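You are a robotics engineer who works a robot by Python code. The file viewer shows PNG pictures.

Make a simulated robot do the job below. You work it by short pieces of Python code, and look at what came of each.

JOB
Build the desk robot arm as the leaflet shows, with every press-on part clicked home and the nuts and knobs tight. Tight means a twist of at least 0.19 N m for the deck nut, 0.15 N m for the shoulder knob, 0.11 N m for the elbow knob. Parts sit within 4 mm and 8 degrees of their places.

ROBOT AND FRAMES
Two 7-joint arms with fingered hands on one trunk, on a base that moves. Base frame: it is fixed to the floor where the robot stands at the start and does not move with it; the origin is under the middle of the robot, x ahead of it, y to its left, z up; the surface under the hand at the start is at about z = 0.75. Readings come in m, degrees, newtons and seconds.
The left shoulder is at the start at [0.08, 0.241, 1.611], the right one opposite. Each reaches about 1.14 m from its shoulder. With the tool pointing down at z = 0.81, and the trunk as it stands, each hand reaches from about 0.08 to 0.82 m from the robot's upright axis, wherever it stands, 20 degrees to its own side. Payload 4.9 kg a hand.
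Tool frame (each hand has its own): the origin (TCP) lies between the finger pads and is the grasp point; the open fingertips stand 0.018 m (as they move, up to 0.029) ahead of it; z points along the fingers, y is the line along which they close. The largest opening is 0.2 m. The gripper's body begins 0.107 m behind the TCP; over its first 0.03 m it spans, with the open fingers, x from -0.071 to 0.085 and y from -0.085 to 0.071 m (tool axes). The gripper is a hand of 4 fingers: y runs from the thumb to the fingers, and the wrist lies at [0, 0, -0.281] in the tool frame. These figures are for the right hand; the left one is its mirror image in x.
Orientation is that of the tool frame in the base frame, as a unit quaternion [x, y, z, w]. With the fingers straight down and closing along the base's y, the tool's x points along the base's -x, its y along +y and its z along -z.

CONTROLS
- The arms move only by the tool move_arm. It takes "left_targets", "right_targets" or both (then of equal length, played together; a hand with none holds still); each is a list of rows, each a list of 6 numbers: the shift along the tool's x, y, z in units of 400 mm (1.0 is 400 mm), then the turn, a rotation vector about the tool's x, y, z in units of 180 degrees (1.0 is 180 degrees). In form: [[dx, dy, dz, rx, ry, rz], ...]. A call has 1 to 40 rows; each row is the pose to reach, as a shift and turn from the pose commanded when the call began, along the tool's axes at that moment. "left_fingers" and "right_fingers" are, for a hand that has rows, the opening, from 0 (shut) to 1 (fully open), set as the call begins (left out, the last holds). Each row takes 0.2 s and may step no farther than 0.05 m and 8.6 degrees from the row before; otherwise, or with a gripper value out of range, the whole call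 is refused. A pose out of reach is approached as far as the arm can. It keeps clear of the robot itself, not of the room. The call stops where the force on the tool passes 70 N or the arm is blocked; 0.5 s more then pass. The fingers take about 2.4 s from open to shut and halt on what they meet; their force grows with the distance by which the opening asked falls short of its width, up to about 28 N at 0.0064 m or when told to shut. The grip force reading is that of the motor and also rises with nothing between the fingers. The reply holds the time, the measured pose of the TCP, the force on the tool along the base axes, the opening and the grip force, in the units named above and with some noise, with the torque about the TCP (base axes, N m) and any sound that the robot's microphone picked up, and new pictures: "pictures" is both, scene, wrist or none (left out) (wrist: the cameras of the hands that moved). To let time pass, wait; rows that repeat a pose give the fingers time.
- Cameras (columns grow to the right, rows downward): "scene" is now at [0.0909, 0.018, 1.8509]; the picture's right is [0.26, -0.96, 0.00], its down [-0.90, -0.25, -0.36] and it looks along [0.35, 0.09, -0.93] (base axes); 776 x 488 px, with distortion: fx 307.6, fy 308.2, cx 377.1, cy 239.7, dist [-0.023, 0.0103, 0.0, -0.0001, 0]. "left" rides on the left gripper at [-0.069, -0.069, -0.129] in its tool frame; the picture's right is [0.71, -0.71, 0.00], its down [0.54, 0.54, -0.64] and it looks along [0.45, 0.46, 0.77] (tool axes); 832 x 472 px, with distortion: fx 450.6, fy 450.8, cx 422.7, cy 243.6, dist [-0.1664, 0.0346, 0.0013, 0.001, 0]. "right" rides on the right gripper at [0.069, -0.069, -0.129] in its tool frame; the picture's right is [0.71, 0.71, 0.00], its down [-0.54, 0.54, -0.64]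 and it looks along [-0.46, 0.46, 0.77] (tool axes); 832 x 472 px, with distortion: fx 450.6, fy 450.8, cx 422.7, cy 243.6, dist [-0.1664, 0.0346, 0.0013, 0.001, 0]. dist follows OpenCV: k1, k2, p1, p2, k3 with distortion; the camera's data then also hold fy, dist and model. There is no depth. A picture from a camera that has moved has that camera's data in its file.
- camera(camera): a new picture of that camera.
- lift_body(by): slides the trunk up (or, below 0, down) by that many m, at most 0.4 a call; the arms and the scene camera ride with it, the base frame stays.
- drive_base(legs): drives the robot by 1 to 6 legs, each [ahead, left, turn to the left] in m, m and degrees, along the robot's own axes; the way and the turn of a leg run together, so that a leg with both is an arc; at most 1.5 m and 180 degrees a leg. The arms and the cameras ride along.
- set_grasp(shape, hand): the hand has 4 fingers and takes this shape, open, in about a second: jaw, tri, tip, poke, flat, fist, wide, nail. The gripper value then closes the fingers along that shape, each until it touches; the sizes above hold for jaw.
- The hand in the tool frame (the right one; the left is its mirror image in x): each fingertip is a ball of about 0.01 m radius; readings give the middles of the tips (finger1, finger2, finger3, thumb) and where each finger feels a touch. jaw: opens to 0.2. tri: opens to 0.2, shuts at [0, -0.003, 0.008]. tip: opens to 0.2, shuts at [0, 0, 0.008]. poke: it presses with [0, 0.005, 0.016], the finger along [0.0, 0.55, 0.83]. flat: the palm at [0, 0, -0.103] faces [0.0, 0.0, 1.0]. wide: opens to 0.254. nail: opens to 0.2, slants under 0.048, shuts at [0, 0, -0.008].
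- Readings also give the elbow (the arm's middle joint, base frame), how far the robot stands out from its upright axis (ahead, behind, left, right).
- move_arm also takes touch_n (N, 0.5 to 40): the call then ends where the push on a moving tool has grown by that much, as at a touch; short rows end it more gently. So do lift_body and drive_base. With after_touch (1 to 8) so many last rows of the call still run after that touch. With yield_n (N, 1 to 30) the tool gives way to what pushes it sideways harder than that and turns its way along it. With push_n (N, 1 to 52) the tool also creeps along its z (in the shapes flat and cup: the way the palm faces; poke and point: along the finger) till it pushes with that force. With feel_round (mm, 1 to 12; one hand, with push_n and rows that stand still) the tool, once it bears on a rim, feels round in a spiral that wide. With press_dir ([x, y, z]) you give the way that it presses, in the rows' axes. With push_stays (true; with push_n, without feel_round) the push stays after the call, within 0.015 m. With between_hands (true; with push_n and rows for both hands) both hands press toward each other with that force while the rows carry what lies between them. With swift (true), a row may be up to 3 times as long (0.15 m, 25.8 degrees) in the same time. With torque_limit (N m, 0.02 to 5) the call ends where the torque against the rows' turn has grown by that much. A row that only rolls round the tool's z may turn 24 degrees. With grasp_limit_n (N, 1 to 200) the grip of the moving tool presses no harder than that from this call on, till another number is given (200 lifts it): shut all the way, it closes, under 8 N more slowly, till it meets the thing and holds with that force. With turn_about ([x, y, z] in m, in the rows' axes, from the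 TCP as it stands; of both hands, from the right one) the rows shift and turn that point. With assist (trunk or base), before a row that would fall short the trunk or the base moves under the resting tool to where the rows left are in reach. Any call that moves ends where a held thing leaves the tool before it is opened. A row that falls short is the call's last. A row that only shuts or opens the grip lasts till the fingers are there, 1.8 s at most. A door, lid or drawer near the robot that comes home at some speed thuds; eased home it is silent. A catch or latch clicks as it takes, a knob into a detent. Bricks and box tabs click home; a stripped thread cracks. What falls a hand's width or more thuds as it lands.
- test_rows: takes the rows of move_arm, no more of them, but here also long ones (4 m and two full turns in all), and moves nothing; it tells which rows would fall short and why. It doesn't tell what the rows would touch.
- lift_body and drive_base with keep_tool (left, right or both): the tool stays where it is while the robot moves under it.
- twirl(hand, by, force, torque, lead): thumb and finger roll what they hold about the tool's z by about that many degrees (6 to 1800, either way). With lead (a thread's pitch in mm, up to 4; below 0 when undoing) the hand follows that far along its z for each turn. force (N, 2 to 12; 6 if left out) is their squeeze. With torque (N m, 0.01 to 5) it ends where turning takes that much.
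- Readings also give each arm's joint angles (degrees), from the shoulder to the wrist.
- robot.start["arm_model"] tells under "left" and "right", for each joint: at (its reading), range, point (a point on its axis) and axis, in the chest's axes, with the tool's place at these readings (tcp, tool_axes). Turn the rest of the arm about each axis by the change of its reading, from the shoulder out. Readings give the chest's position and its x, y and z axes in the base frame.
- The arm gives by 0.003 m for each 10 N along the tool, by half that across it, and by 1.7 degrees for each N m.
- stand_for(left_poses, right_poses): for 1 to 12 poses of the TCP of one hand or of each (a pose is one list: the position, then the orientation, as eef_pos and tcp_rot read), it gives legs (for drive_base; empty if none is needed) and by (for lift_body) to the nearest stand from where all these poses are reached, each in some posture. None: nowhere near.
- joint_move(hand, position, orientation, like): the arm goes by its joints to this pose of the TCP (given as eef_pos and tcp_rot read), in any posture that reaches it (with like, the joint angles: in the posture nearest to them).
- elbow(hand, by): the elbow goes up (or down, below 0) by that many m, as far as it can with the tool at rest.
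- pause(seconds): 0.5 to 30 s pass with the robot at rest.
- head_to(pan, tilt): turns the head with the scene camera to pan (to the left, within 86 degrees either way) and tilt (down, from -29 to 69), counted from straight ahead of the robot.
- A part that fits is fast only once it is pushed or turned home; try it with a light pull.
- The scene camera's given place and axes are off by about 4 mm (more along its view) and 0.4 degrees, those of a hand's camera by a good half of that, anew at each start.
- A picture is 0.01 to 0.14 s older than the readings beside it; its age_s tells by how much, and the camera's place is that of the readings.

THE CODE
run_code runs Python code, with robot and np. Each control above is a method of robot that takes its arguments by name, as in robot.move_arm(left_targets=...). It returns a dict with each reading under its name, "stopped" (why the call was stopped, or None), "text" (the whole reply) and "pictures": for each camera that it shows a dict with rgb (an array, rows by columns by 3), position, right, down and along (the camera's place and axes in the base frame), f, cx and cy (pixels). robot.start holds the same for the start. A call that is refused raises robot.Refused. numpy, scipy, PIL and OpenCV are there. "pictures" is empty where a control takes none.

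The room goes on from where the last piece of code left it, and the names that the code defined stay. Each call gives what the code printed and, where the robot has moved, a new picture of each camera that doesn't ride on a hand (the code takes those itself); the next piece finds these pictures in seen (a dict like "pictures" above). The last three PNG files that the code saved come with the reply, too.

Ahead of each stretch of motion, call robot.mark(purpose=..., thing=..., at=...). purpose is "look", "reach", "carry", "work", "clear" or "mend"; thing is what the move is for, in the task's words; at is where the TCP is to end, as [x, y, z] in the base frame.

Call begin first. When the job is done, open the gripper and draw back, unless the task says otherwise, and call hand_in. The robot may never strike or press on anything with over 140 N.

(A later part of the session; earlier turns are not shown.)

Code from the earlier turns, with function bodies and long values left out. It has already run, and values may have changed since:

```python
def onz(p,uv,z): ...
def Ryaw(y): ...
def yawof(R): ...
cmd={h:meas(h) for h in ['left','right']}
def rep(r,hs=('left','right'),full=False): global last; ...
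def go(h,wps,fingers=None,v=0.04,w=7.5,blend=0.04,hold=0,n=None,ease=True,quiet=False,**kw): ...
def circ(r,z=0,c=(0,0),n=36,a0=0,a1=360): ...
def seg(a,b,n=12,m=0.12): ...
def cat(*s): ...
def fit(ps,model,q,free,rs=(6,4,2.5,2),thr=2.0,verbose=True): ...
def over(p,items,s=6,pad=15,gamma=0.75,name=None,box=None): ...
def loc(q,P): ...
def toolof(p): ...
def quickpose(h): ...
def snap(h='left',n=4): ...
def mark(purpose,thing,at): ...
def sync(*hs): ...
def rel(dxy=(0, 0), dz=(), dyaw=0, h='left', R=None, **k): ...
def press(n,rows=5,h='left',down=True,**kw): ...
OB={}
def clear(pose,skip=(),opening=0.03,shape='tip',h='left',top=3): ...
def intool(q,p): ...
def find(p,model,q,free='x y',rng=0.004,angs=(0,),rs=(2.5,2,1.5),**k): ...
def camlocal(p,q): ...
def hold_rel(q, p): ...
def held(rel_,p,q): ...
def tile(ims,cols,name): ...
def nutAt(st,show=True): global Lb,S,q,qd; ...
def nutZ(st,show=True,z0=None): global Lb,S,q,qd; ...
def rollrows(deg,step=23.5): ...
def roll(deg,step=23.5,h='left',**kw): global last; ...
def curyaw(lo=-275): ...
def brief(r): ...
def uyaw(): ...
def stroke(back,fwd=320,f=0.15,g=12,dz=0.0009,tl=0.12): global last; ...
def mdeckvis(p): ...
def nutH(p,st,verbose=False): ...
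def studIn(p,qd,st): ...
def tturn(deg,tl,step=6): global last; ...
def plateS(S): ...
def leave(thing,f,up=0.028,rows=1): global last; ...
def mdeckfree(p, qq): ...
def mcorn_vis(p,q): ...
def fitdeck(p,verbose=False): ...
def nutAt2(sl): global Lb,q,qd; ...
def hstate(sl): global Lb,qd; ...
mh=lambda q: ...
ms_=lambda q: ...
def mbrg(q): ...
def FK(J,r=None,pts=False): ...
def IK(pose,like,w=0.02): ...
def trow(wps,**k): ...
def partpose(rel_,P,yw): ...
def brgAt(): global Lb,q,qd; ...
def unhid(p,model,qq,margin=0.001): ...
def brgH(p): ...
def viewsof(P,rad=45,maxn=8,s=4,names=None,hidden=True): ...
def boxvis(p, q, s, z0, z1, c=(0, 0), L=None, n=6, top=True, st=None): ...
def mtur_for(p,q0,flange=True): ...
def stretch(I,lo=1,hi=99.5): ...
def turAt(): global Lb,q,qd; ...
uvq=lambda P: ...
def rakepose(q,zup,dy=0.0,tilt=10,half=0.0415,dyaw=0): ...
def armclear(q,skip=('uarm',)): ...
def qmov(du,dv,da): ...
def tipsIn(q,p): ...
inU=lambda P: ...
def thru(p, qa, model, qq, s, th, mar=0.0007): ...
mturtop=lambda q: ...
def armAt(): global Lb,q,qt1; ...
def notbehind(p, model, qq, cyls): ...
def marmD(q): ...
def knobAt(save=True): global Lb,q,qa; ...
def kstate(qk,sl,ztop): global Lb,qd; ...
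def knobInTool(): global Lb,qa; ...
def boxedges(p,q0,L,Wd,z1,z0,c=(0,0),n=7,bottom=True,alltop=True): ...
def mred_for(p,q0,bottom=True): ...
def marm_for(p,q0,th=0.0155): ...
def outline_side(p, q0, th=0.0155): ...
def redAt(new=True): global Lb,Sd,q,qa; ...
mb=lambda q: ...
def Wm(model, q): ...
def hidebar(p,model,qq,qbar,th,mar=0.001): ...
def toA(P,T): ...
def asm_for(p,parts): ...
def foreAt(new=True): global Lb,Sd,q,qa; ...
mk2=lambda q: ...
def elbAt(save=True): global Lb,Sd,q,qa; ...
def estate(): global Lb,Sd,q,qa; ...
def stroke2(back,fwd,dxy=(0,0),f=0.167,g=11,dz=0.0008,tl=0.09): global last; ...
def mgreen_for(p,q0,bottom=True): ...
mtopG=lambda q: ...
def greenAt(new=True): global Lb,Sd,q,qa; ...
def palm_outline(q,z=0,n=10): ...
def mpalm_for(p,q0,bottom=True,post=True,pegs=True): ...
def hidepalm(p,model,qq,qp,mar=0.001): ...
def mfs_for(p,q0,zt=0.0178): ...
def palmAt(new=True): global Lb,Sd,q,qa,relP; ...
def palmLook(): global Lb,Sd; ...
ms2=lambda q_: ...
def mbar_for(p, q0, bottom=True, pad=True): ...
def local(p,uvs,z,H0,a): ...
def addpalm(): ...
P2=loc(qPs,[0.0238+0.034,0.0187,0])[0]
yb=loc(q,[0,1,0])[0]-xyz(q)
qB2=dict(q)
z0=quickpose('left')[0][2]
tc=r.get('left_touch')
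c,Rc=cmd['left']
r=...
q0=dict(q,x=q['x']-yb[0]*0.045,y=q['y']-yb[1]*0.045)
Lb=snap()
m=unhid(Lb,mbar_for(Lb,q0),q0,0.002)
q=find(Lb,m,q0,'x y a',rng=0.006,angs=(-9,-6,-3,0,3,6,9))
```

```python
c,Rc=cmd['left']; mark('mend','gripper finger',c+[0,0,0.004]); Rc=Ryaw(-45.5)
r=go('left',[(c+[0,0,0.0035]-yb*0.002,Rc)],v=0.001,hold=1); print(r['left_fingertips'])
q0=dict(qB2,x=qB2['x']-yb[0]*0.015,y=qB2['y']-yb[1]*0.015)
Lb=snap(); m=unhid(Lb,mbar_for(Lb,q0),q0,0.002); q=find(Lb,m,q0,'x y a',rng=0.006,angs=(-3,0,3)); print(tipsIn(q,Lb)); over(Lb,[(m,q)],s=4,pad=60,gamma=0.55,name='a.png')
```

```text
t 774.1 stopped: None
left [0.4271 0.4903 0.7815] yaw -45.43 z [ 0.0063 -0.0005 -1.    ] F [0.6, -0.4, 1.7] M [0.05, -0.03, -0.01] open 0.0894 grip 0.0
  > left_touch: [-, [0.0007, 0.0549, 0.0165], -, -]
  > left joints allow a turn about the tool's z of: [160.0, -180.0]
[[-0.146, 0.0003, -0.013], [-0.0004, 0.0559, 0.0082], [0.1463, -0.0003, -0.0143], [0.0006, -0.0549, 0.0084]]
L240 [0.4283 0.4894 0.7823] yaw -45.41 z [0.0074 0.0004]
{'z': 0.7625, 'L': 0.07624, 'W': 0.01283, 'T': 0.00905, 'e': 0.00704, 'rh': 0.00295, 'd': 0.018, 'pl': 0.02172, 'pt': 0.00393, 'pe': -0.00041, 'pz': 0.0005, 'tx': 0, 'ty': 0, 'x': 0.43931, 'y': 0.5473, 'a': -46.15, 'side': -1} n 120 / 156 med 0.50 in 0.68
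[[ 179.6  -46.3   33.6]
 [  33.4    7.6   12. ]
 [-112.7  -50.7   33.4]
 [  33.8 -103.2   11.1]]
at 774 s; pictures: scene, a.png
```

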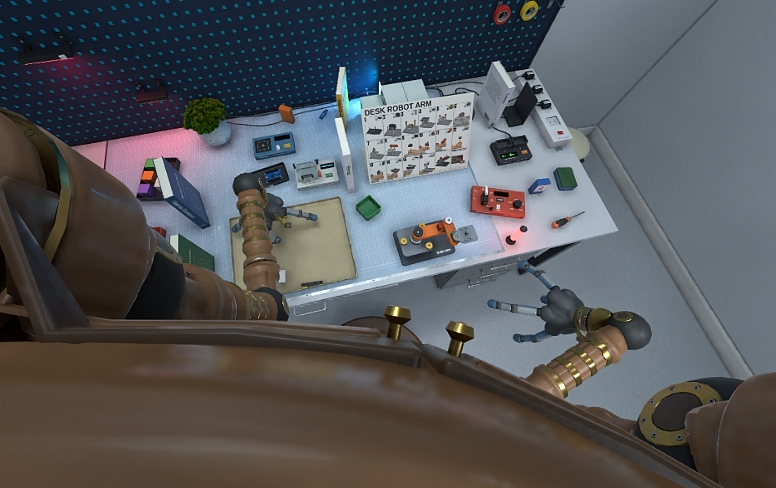

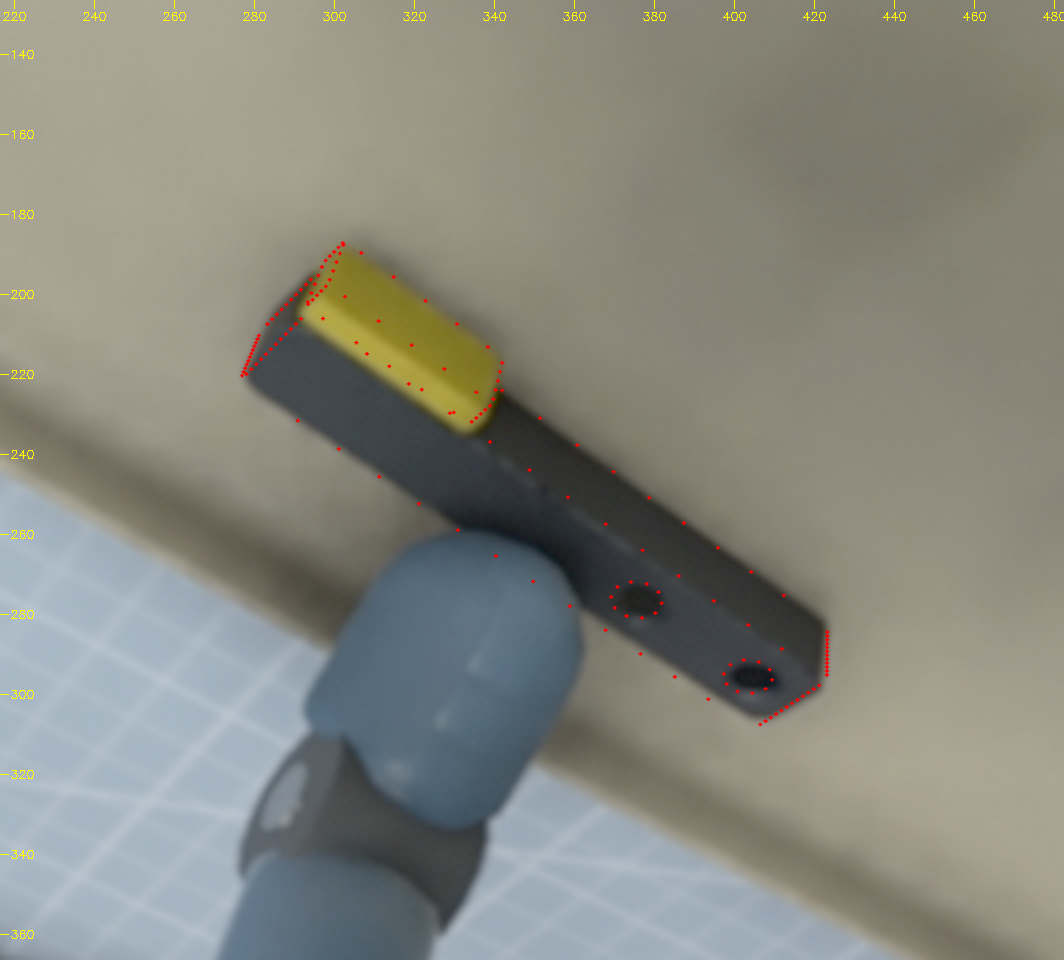

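```python
c,Rc=cmd['left']; mark('work','gripper finger',c-yb*0.032)
r=go('left',[(c-yb*0.032,Rc)],v=0.004,touch_n=4); print(r['left_fingertips'])
q0=dict(q,x=q['x']-yb[0]*0.032,y=q['y']-yb[1]*0.032)
Lb=snap(); m=unhid(Lb,mbar_for(Lb,q0),q0,0.002); q=find(Lb,m,q0,'x y a',rng=0.006,angs=(-6,-3,0,3,6)); print(tipsIn(q,Lb)); over(Lb,[(m,q)],s=3,pad=110,gamma=0.55,name='a.png')
```

```text
t 776.7 stopped: None
left [0.405  0.4674 0.7823] yaw -45.43 z [ 0.0063 -0.0005 -1.    ] F [0.3, 0.5, 1.8] M [0.09, -0.06, 0.02] open 0.0888 grip 0.1
  > left_touch: [-, [-0.0002, 0.0526, 0.0182], -, -]
  > left joints allow a turn about the tool's z of: [160.0, -180.0]
[[-0.146, 0.0003, -0.013], [-0.0001, 0.054, 0.008], [0.1463, -0.0003, -0.0143], [0.0006, -0.0549, 0.0084]]
L241 [0.4056 0.4669 0.7804] yaw -45.43 z [ 0.0046 -0.0008]
{'z': 0.7625, 'L': 0.07624, 'W': 0.01283, 'T': 0.00905, 'e': 0.00704, 'rh': 0.00295, 'd': 0.018, 'pl': 0.02172, 'pt': 0.00393, 'pe': -0.00041, 'pz': 0.0005, 'tx': 0, 'ty': 0, 'x': 0.41562, 'y': 0.52157, 'a': -45.25, 'side': -1} n 126 / 156 med 0.53 in 0.75
[[ 177.4  -46.1   31.5]
 [  31.7    8.1   10.1]
 [-114.9  -45.8   31.7]
 [  30.7 -100.8    9.4]]
at 777 s; pictures: scene, a.png
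```

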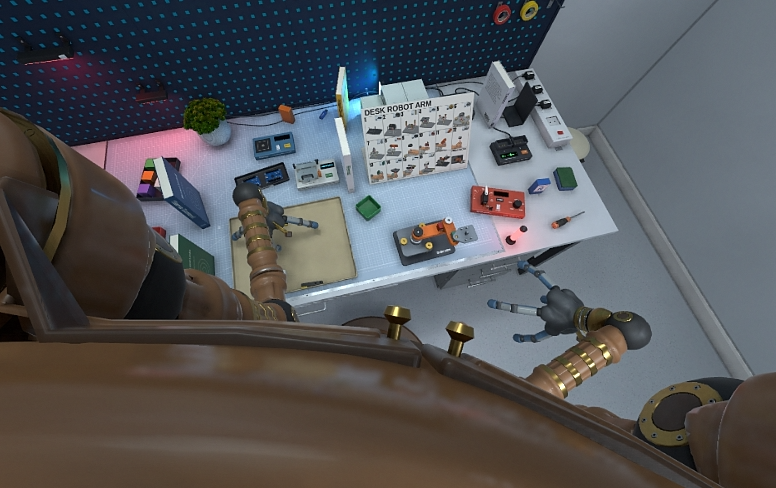

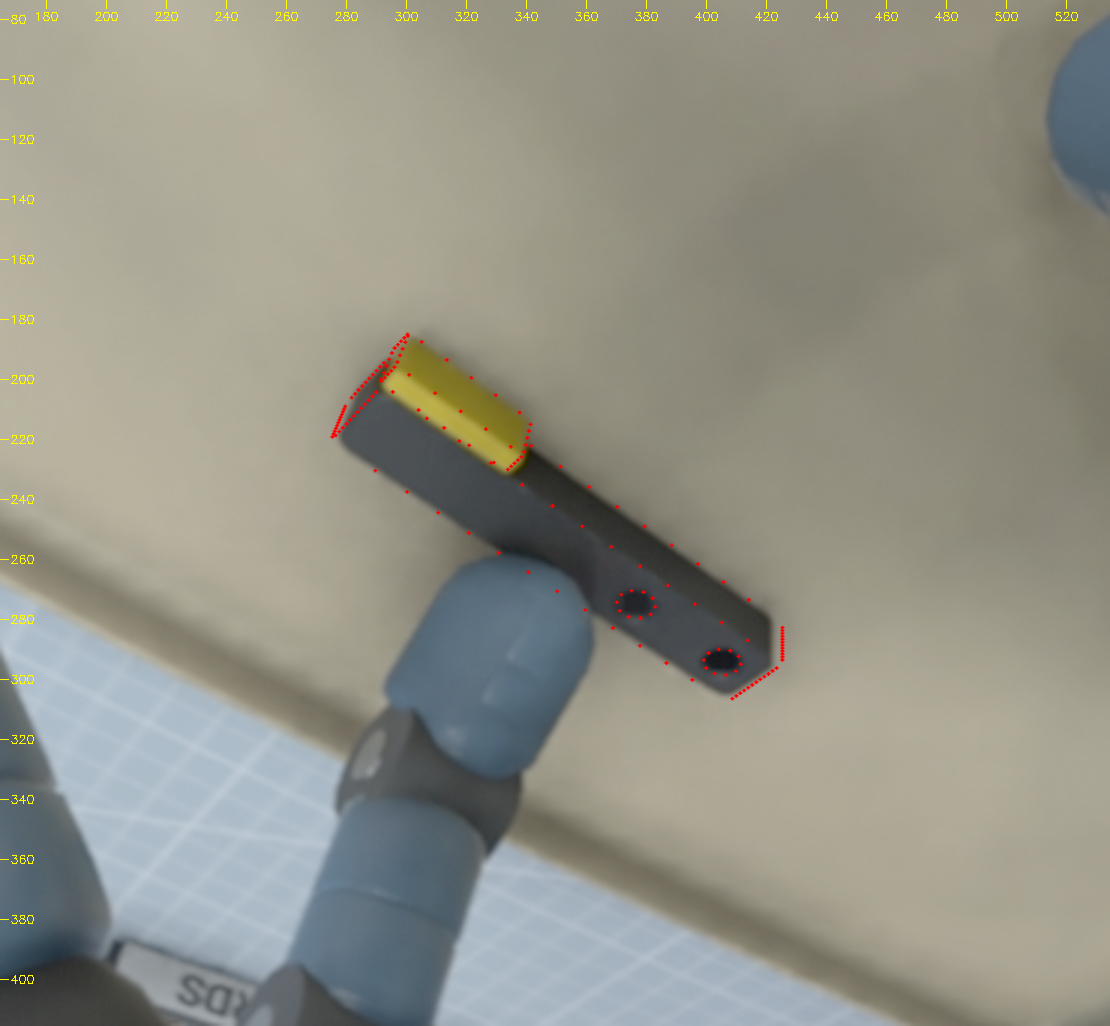

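```python
qB2=dict(q); t,R=toolof(Lb); c,Rc=cmd['left']; G=loc(qB2,[0.033,0,0])[0]; d=(G-t)*[1,1,0]
mark('reach','gripper finger',[G[0],G[1],0.756]); Rn=Ryaw(qB2['a'])
r=go('left',[(c+[0,0,0.007]+d*0.1,Rc),(c+d+[0,0,0.005],Rn)],v=0.009,blend=0.004,n=8,hold=1,fingers=0.12); print(r['left_fingertips'])
Lb=snap(); m=unhid(Lb,mbar_for(Lb,qB2),qB2,0.002); q=find(Lb,m,qB2,'x y a',rng=0.004); print(tipsIn(q,Lb)); over(Lb,[(m,q)],s=4,pad=70,gamma=0.55,name='a.png')
```

```text
t 778.7 stopped: None
left [0.4378 0.4993 0.7857] yaw -45.43 z [-0.0008 -0.0018 -1.    ] F [-0.4, 0.7, -0.2] M [0.02, 0.02, -0.03] open 0.0247 grip 0.0
  > left joints allow a turn about the tool's z of: [160.0, -180.0]
[[-0.146, 0.0003, -0.013], [-0.0003, 0.0212, -0.0081], [0.1464, -0.0005, -0.0123], [-0.0004, -0.0219, -0.0085]]
L242 [0.4389 0.499  0.7867] yaw -45.51 z [ 0.0016 -0.0022]
{'z': 0.7625, 'L': 0.07624, 'W': 0.01283, 'T': 0.00905, 'e': 0.00704, 'rh': 0.00295, 'd': 0.018, 'pl': 0.02172, 'pt': 0.00393, 'pe': -0.00041, 'pz': 0.0005, 'tx': 0, 'ty': 0, 'x': 0.41441, 'y': 0.52176, 'a': -45.47, 'side': -1} n 85 / 109 med 0.35 in 0.78
[[ 179.     1.4   37.6]
 [  33.3   22.4   32.3]
 [-113.4    0.8   36.1]
 [  33.4  -20.7   32.7]]
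at 779 s; pictures: scene, a.png
```

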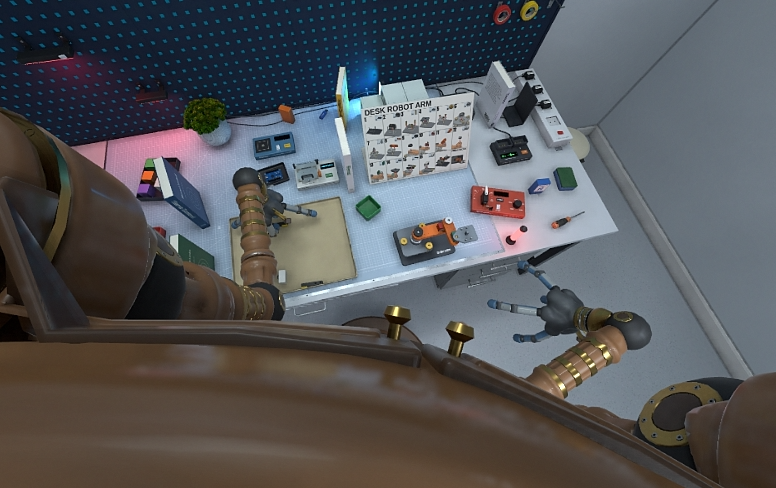

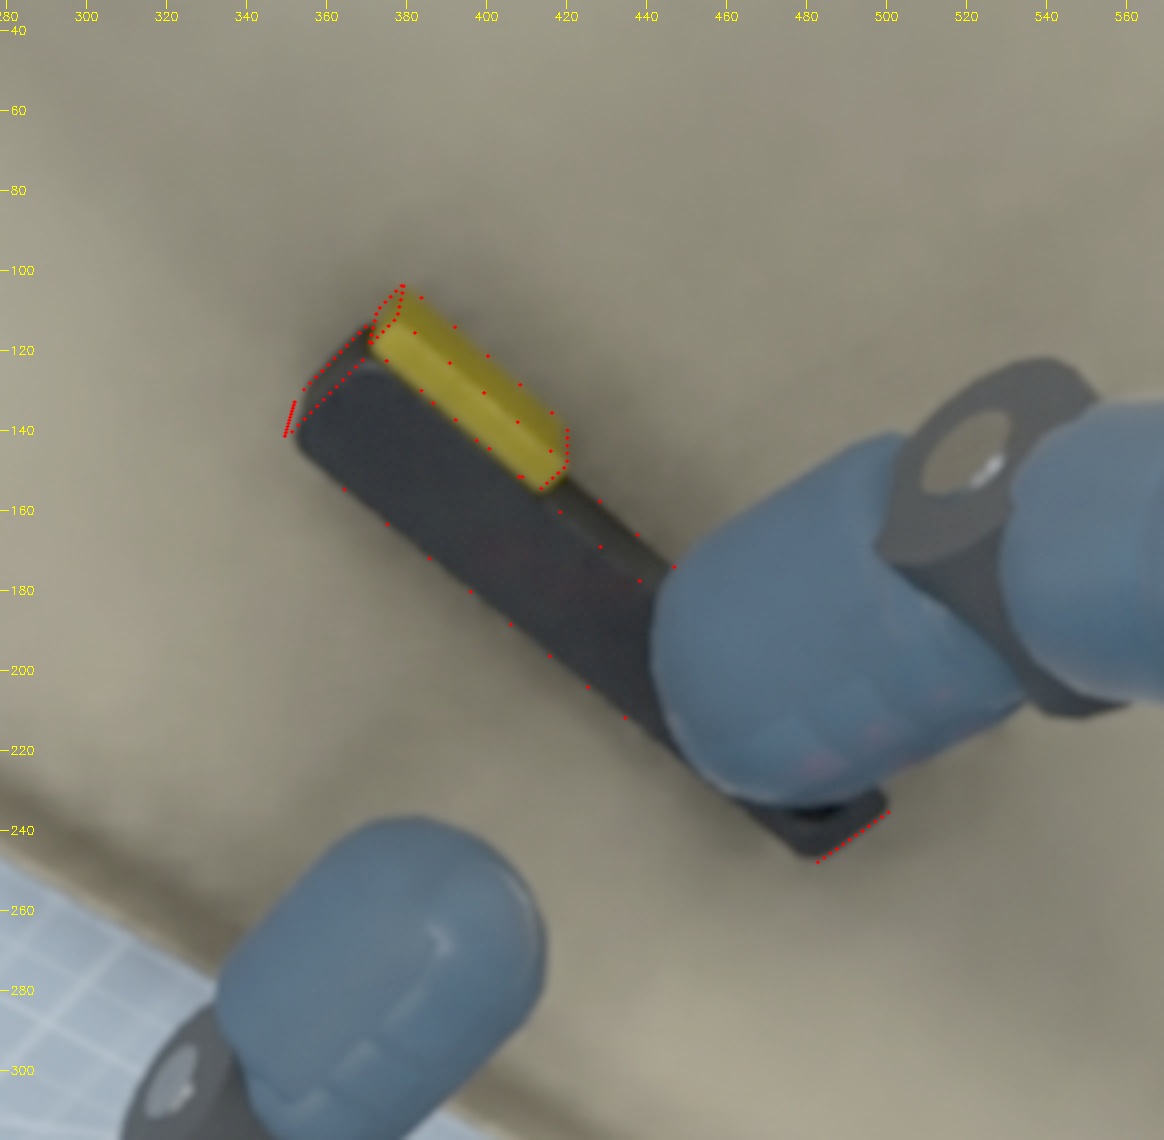

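```python
qB2=dict(q); OB.pop('fing2',None); c,Rc=cmd['left']; print(clear((np.r_[c[:2],0.7557],Rc),(),0.024,'nailsq'))
r=rel((-yb*0.0008)[:2],[-0.015,-0.034],v=0.005,blend=0.005,touch_n=2.5); print(r['left_fingertips'])
Lb=snap(); m=unhid(Lb,mbar_for(Lb,qB2),qB2,0.002); q=find(Lb,m,qB2,'x y a',rng=0.004); print(tipsIn(q,Lb)); over(Lb,[(m,q)],s=4,pad=70,gamma=0.55,name='a.png')
```

```text
[(5, 'rim'), (48, 'boards'), (102, 'jig')]
t 781.0 stopped: stopped in row 9 (left hand): the force on the tool changed by as much as was asked; the commanded pose now lies on the row's line, as far along as the tool got
left [0.4377 0.4969 0.7553] yaw -45.43 z [ 0.0011 -0.0026 -1.    ] F [0.2, 0.3, 1.7] M [-0.02, 0.05, 0.01] open 0.0242 grip 0.0
  > left_touch: [-, -, -, [-0.0006, -0.0213, 0.0014]]
  > left joints allow a turn about the tool's z of: [160.0, -180.0]
  > stopped in row 9 (left hand): the force on the tool changed by as much as was asked; the commanded pose now lies on the row's line, as far along as the tool got
[[-0.146, 0.0003, -0.013], [-0.0003, 0.0212, -0.0081], [0.1464, -0.0005, -0.0123], [0.0001, -0.0208, -0.0081]]
L243 [0.439  0.4966 0.7553] yaw -45.38 z [ 0.0016 -0.0027]
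{'z': 0.7625, 'L': 0.07624, 'W': 0.01283, 'T': 0.00905, 'e': 0.00704, 'rh': 0.00295, 'd': 0.018, 'pl': 0.02172, 'pt': 0.00393, 'pe': -0.00041, 'pz': 0.0005, 'tx': 0, 'ty': 0, 'x': 0.41539, 'y': 0.51973, 'a': -45.01, 'side': -1} n 104 / 152 med 0.25 in 0.78
[[ 178.6   -0.6    6.3]
 [  33.    21.2    0.9]
 [-113.8    0.5    4.7]
 [  32.3  -20.8    1. ]]
at 781 s; pictures: scene, a.png
```

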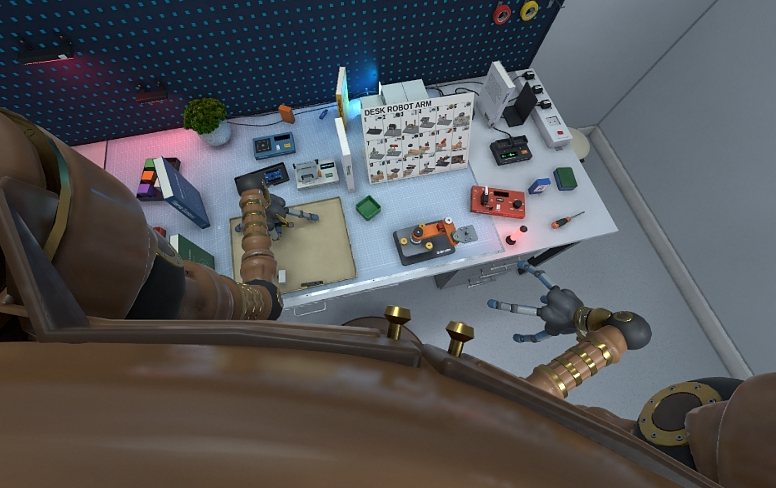

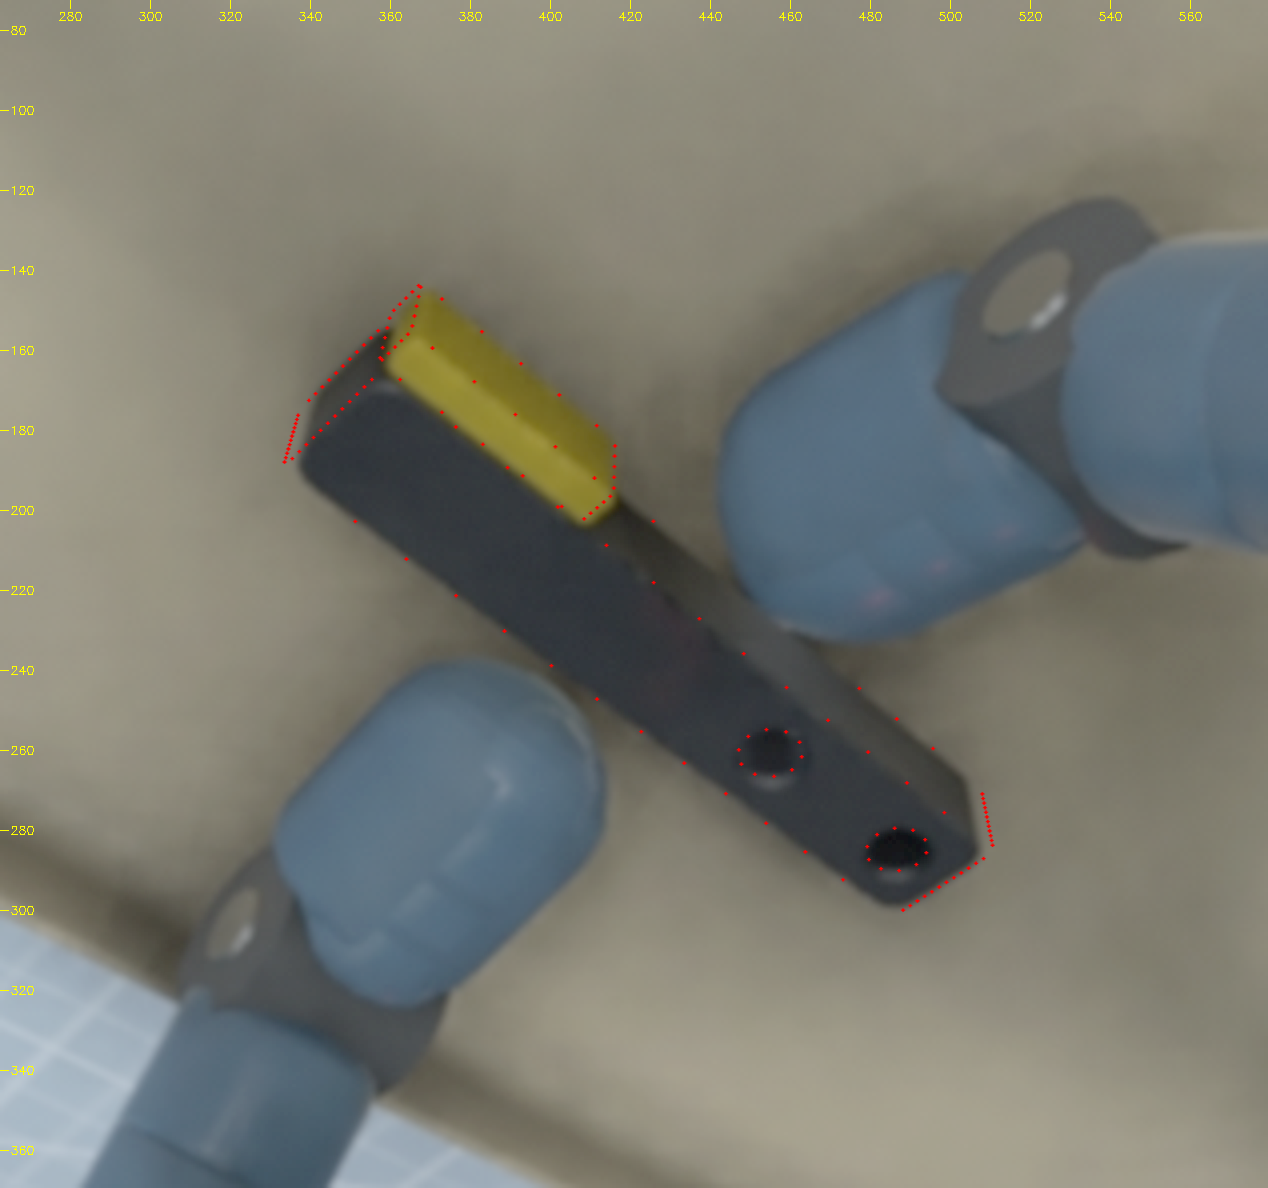

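```python
r=press(3,rows=2)
r=robot.move_arm(left_targets=[[0]*6],left_fingers=0.0,grasp_limit_n=6,push_n=3); rep(r,['left']); print(r['left_fingertips']); sync('left')
La=snap(); m=unhid(La,mbar_for(La,q),q,0.002); qa_=find(La,m,q,'x y a',rng=0.002); print(tipsIn(qa_,La)); over(La,[(m,qa_)],s=4,pad=70,gamma=0.55,name='a.png')
```

```text
t 781.6 stopped: None
left [0.4377 0.497  0.7553] yaw -45.43 z [-0.0008 -0.0018 -1.    ] F [-0.3, 0.3, 2.4] M [-0.01, 0.04, 0.01] open 0.0242 grip 0.1
  > left_mean force: [0.15, -0.05, 2.18]
  > left_touch: [-, -, -, [-0.0006, -0.021, 0.0011]]
  > right_mean force: [0.0, 0.04, -0.19]
  > left joints allow a turn about the tool's z of: [160.0, -180.0]
moved mm [0.0005 0.0183 0.0138]
t 782.3 stopped: None
left [0.4377 0.4972 0.7555] yaw -45.43 z [ 0.0018 -0.0008 -1.    ] F [-0.7, 0.1, 5.6] M [0.01, -0.02, 0.01] open 0.0102 grip 2.1
  > left_touch: [-, [0.0002, 0.0123, -0.0027], -, [-0.0007, -0.0107, -0.002]]
  > left joints allow a turn about the tool's z of: [160.0, -180.0]
[[-0.146, 0.0003, -0.013], [-0.0001, 0.0153, -0.0082], [0.1464, -0.0005, -0.0123], [-0.0001, -0.0146, -0.0083]]
L244 [0.439  0.4969 0.7556] yaw -45.38 z [ 0.0024 -0.0013]
{'z': 0.7625, 'L': 0.07624, 'W': 0.01283, 'T': 0.00905, 'e': 0.00704, 'rh': 0.00295, 'd': 0.018, 'pl': 0.02172, 'pt': 0.00393, 'pe': -0.00041, 'pz': 0.0005, 'tx': 0, 'ty': 0, 'x': 0.4156, 'y': 0.52026, 'a': -45.19, 'side': -1} n 106 / 146 med 0.31 in 0.75
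[[ 178.6   -0.4    6.5]
 [  32.8   15.1    1.3]
 [-113.8   -0.2    5. ]
 [  32.7  -14.8    1.4]]
at 782 s; pictures: scene, a.png
```

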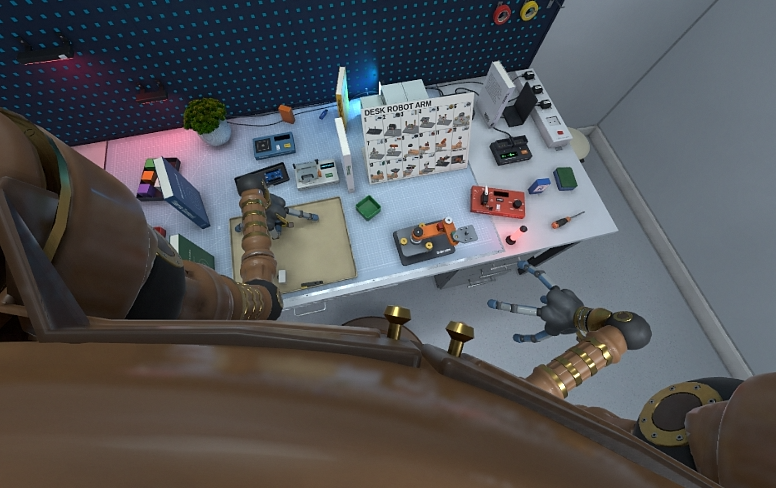

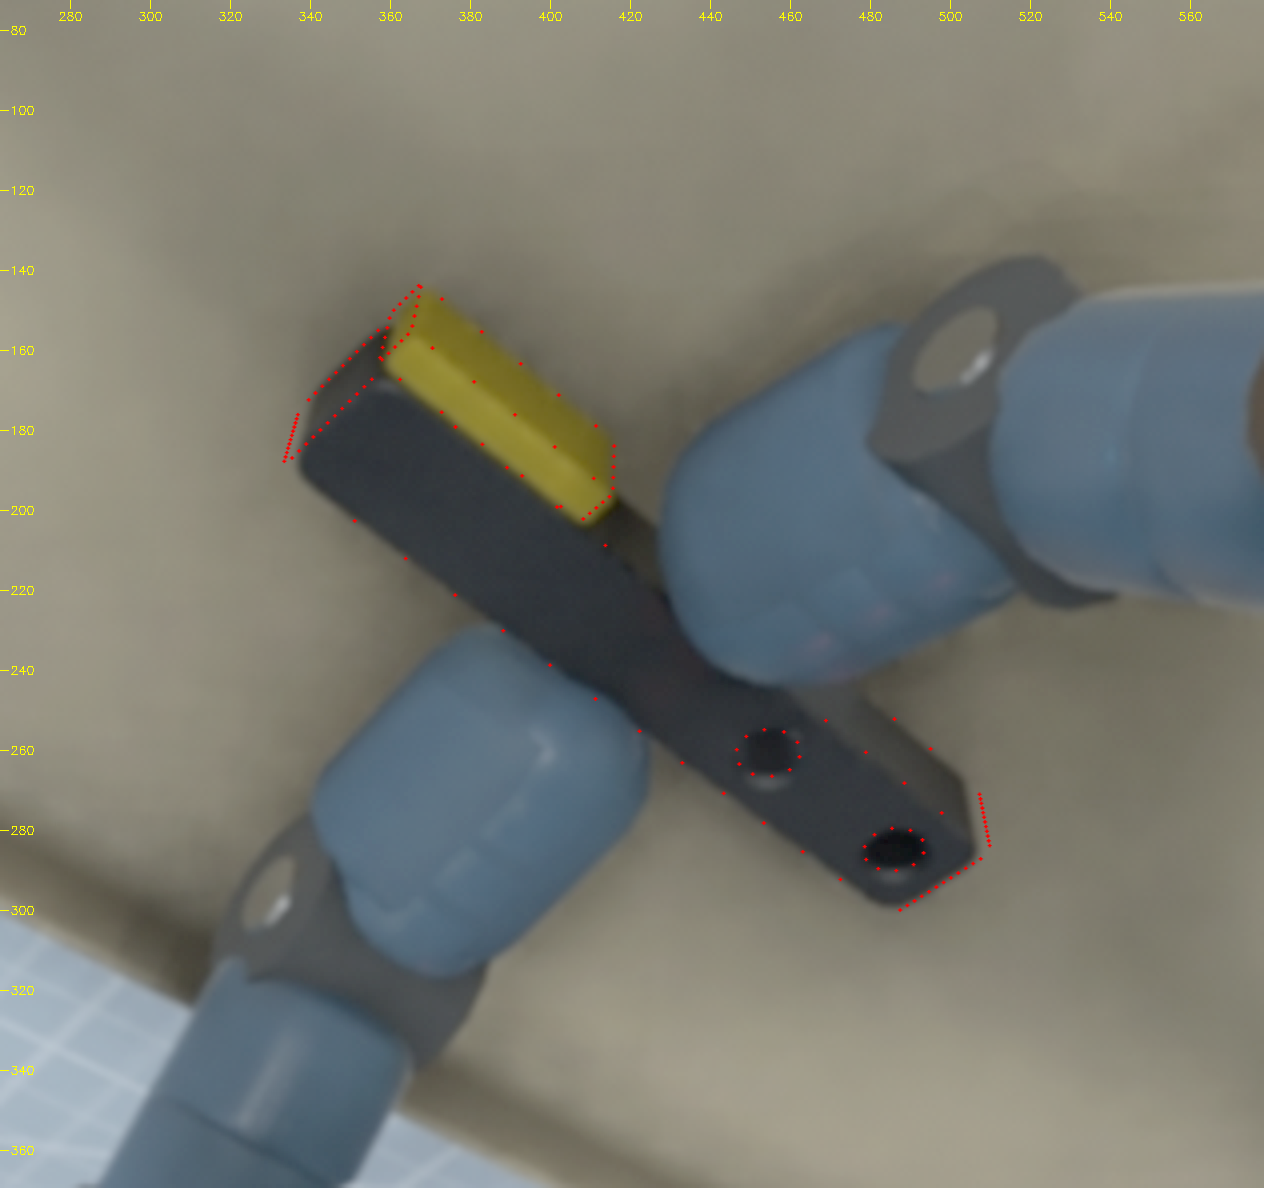

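```python
r=robot.pause(seconds=0.5); rep(r,['left']); print(r['left_fingertips'])
La=snap(); qa_=fit(La,m,qa_,'x y a',rs=(2,1.5)); relB0=hold_rel(qa_,La); print(relB0[0]*1000)
sync('left'); mark('carry','gripper finger',[P2[0],P2[1],0.95]); r=rel((0,0),[0.022],v=0.007); print(r['left_fingertips'])
Lb=snap(); q=held(relB0,Lb,qB2); m2=unhid(Lb,mbar_for(Lb,q),q,0.002); q=fit(Lb,m2,q,'x y a',rs=(2.5,2,1.5)); print(intool(q,Lb)*1000); q3=fit(Lb,m2,q,'x y z a tx ty',rs=(2,1.5)); print(intool(q3,Lb)*1000)
tile([over(La,[(m,qa_)],s=4,box=(310,120,540,320),gamma=0.55),over(Lb,[(m2,q)],s=4,box=(310,120,540,320),gamma=0.55)],2,'a.png')
```

```text
t 782.8 stopped: None
left [0.4359 0.4975 0.7554] yaw -45.43 z [ 0.0018 -0.0008 -1.    ] F [-0.2, 0.4, 3.0] M [-0.02, 0.03, 0.0] open 0.0124 grip 5.8
  > left_mean force: [0.25, 0.26, 3.7]
  > left_touch: [[-0.1396, 0.0011, 0.001], [-0.0002, 0.0074, -0.0089], [0.1413, -0.0002, 0.0], [0.0003, -0.008, -0.0077]]
  > right_mean force: [-0.06, 0.17, 0.31]
[[-0.1397, 0.0008, -0.0078], [0.0005, 0.0145, -0.0091], [0.1415, 0.0006, -0.0079], [-0.0001, -0.0146, -0.0086]]
L245 [0.4371 0.4978 0.7543] yaw -45.33 z [ 0.0005 -0.0029]
{'z': 0.7625, 'L': 0.07624, 'W': 0.01283, 'T': 0.00905, 'e': 0.00704, 'rh': 0.00295, 'd': 0.018, 'pl': 0.02172, 'pt': 0.00393, 'pe': -0.00041, 'pz': 0.0005, 'tx': 0, 'ty': 0, 'x': 0.41522, 'y': 0.51976, 'a': -45.58, 'side': -1} n 58 / 146 med 0.15 in 0.83
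[31.0129 -0.1639 -8.255 ]
t 784.5 stopped: None
left [0.4376 0.4974 0.776 ] yaw -45.43 z [ 0.0011 -0.0026 -1.    ] F [-0.2, 0.5, 0.4] M [-0.02, 0.0, 0.0] open 0.0115 grip 6.0
  > left_touch: [-, [-0.0007, 0.0073, -0.0091], -, [0.0002, -0.0055, -0.0096]]
  > left joints allow a turn about the tool's z of: [160.0, -180.0]
[[-0.1163, 0.0005, 0.0066], [0.0005, 0.0145, -0.0091], [0.1198, -0.0001, 0.0035], [-0.0001, -0.0146, -0.0086]]
L246 [0.4386 0.4963 0.7756] yaw -45.39 z [ 0.0013 -0.0031]
{'z': np.float64(0.78376), 'L': 0.07624, 'W': 0.01283, 'T': 0.00905, 'e': 0.00704, 'rh': 0.00295, 'd': 0.018, 'pl': 0.02172, 'pt': 0.00393, 'pe': -0.00041, 'pz': 0.0005, 'tx': np.float64(-0.01), 'ty': np.float64(-0.04), 'x': 0.41677, 'y': 0.51813, 'a': -45.88, 'side': -1} n 62 / 147 med 0.18 in 0.84
[30.8955 -0.2226 -8.2545]
{'z': 0.78314, 'L': 0.07624, 'W': 0.01283, 'T': 0.00905, 'e': 0.00704, 'rh': 0.00295, 'd': 0.018, 'pl': 0.02172, 'pt': 0.00393, 'pe': -0.00041, 'pz': 0.0005, 'tx': -0.11, 'ty': 0.04, 'x': 0.41674, 'y': 0.51848, 'a': -45.77, 'side': -1} n 64 / 147 med 0.15 in 0.80
[31.1629  0.0046 -7.6311]
at 785 s; pictures: scene, a.png
```

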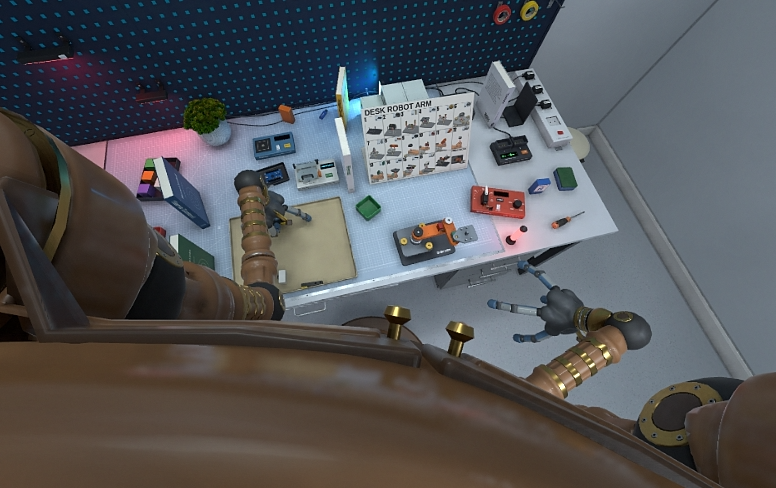

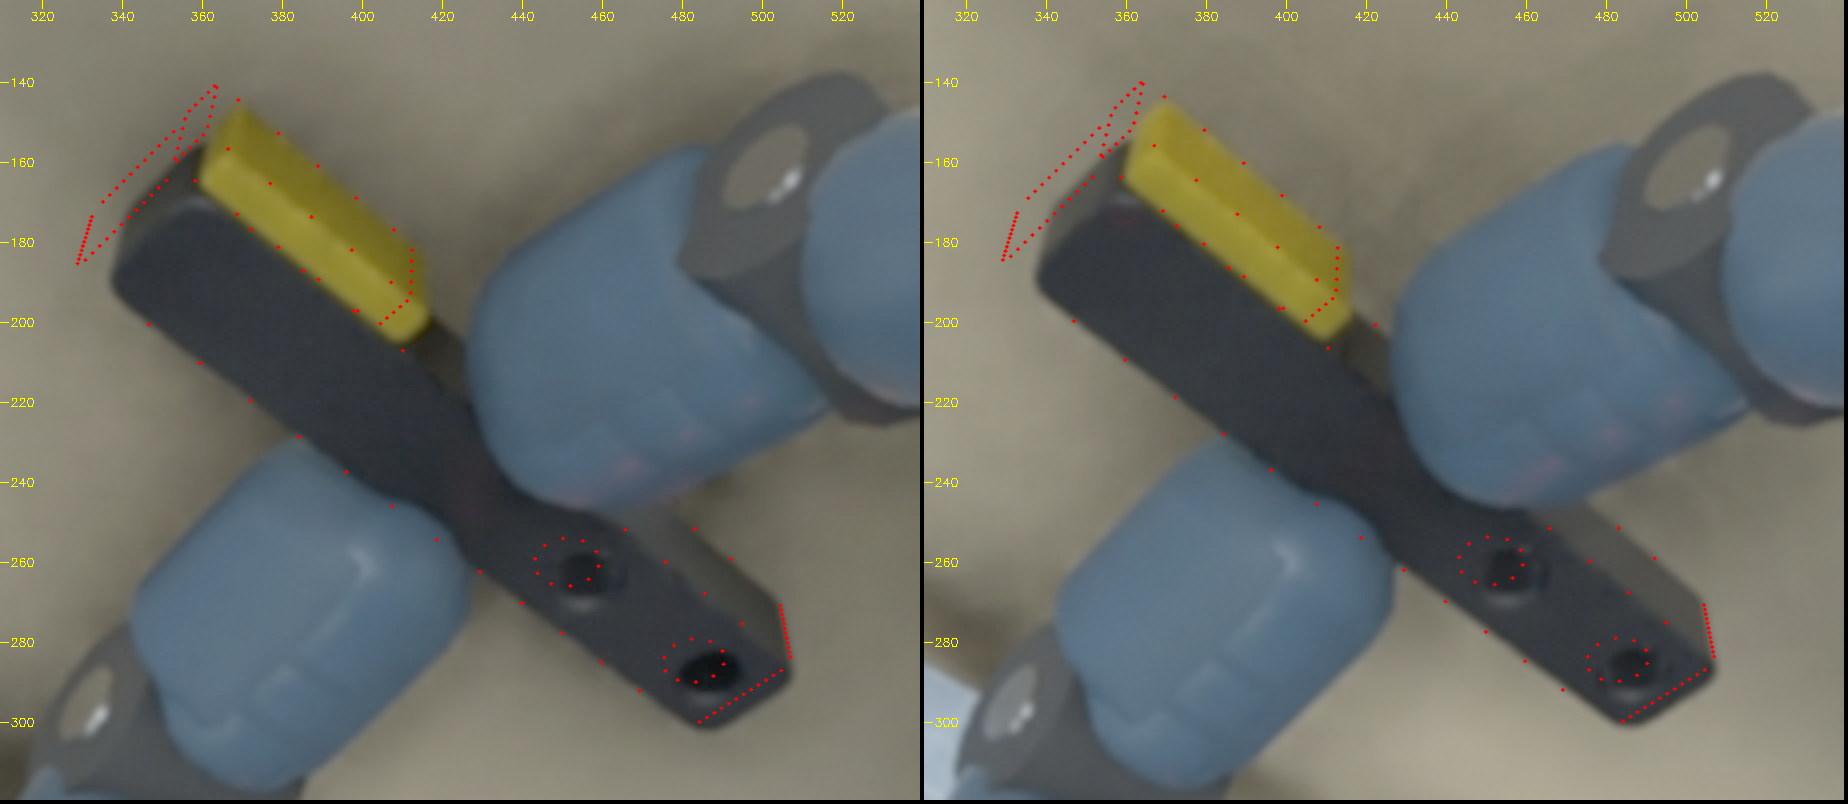

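```python
def mbar2(p,q0):
    sd=q0['side']; c=camlocal(p,q0)
    def m(q):
        x0,x1,w=-q['e'],q['L']-q['e'],q['W']/2; px1=x1-q['pe']; px0=px1-q['pl']; T=q['T']; out=[]
        for s in (1,-1):
            xe=px0-0.002 if s==sd else x1-0.003; near=c[1]*s>q0['W']/2
            if not near or True: out.append(seg((x0+0.003,s*w,0),(xe,s*w,0),14,0))
            if near: out.append(seg((x0+0.003,s*w,-T),(xe-(0.006 if s==sd else 0),s*w,-T),12,0))
        out+=[seg((x0,-w+0.003,0),(x0,w-0.003,0),5,0),seg((x1,-w+0.003,0),(x1,w-0.003,0),5,0)]
        if c[0]<-q0['e']: out.append(seg((x0,-w+0.003,-T),(x0,w-0.003,-T),5,0))
        if c[0]>q0['L']-q0['e']: out.append(seg((x1,-w+0.003,-T),(x1,w-0.003,-T),5,0))
        out+=[seg((px0+0.002,sd*w,-q['pz']),(px1-0.002,sd*w,-q['pz']),6,0),seg((px0+0.002,sd*(w+q['pt']),-q['pz']),(px1-0.002,sd*(w+q['pt']),-q['pz']),6,0),seg((px0,sd*(w+0.001),-q['pz']),(px0,sd*(w+q['pt']-0.001),-q['pz']),3,0)]
        if c[1]*sd>0.012: out.append(seg((px0+0.002,sd*(w+q['pt']),-T+q['pz']),(px1-0.002,sd*(w+q['pt']),-T+q['pz']),6,0))
        if q0.get('holes',1): out+=[circ(q['rh'],n=10),circ(q['rh'],0,(q['d'],0),10)]
        return cat(*out)
    return m
Lb=snap(n=12); t,R=toolof(Lb); zt=t[2]+0.0075
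Hp=onz(Lb,[[487,287],[456,263]],zt); print(R.inv().apply(Hp-t)*1000)
q=dict(qB2,x=Hp[0][0],y=Hp[0][1],z=zt,a=yawof(R)+0.1,tx=0,ty=0,rh=0.0036,e=0.0064,L=0.0755,pe=0.0,holes=0); m2=unhid(Lb,mbar2(Lb,q),q,0.001)
q=fit(Lb,m2,q,'y a W L e T pl pt',rs=(2,1.5,1.2)); print(intool(q,Lb)*1000)
over(Lb,[(m2,q),(lambda q:cat(circ(0.0036,n=14),circ(0.0036,0,(q['d'],0),14)),q)],s=8,box=(325,130,520,312),gamma=0.4,name='a.png')
```

```text
L247 [0.4386 0.4963 0.7756] yaw -45.39 z [ 0.0013 -0.0031]
[[33.6506 -0.0733 -7.6046]
 [15.7851 -0.1201 -7.549 ]]
{'z': np.float64(0.7831), 'L': 0.07674, 'W': 0.01279, 'T': 0.00894, 'e': 0.00679, 'rh': 0.0036, 'd': 0.018, 'pl': 0.02189, 'pt': 0.00402, 'pe': 0.0, 'pz': 0.0005, 'tx': 0, 'ty': 0, 'x': np.float64(0.41494), 'y': 0.52032, 'a': -45.69, 'side': -1, 'holes': 0} n 62 / 65 med 0.08 in 0.94
[33.7439  0.0188 -7.605 ]
at 785 s; pictures: a.png
```

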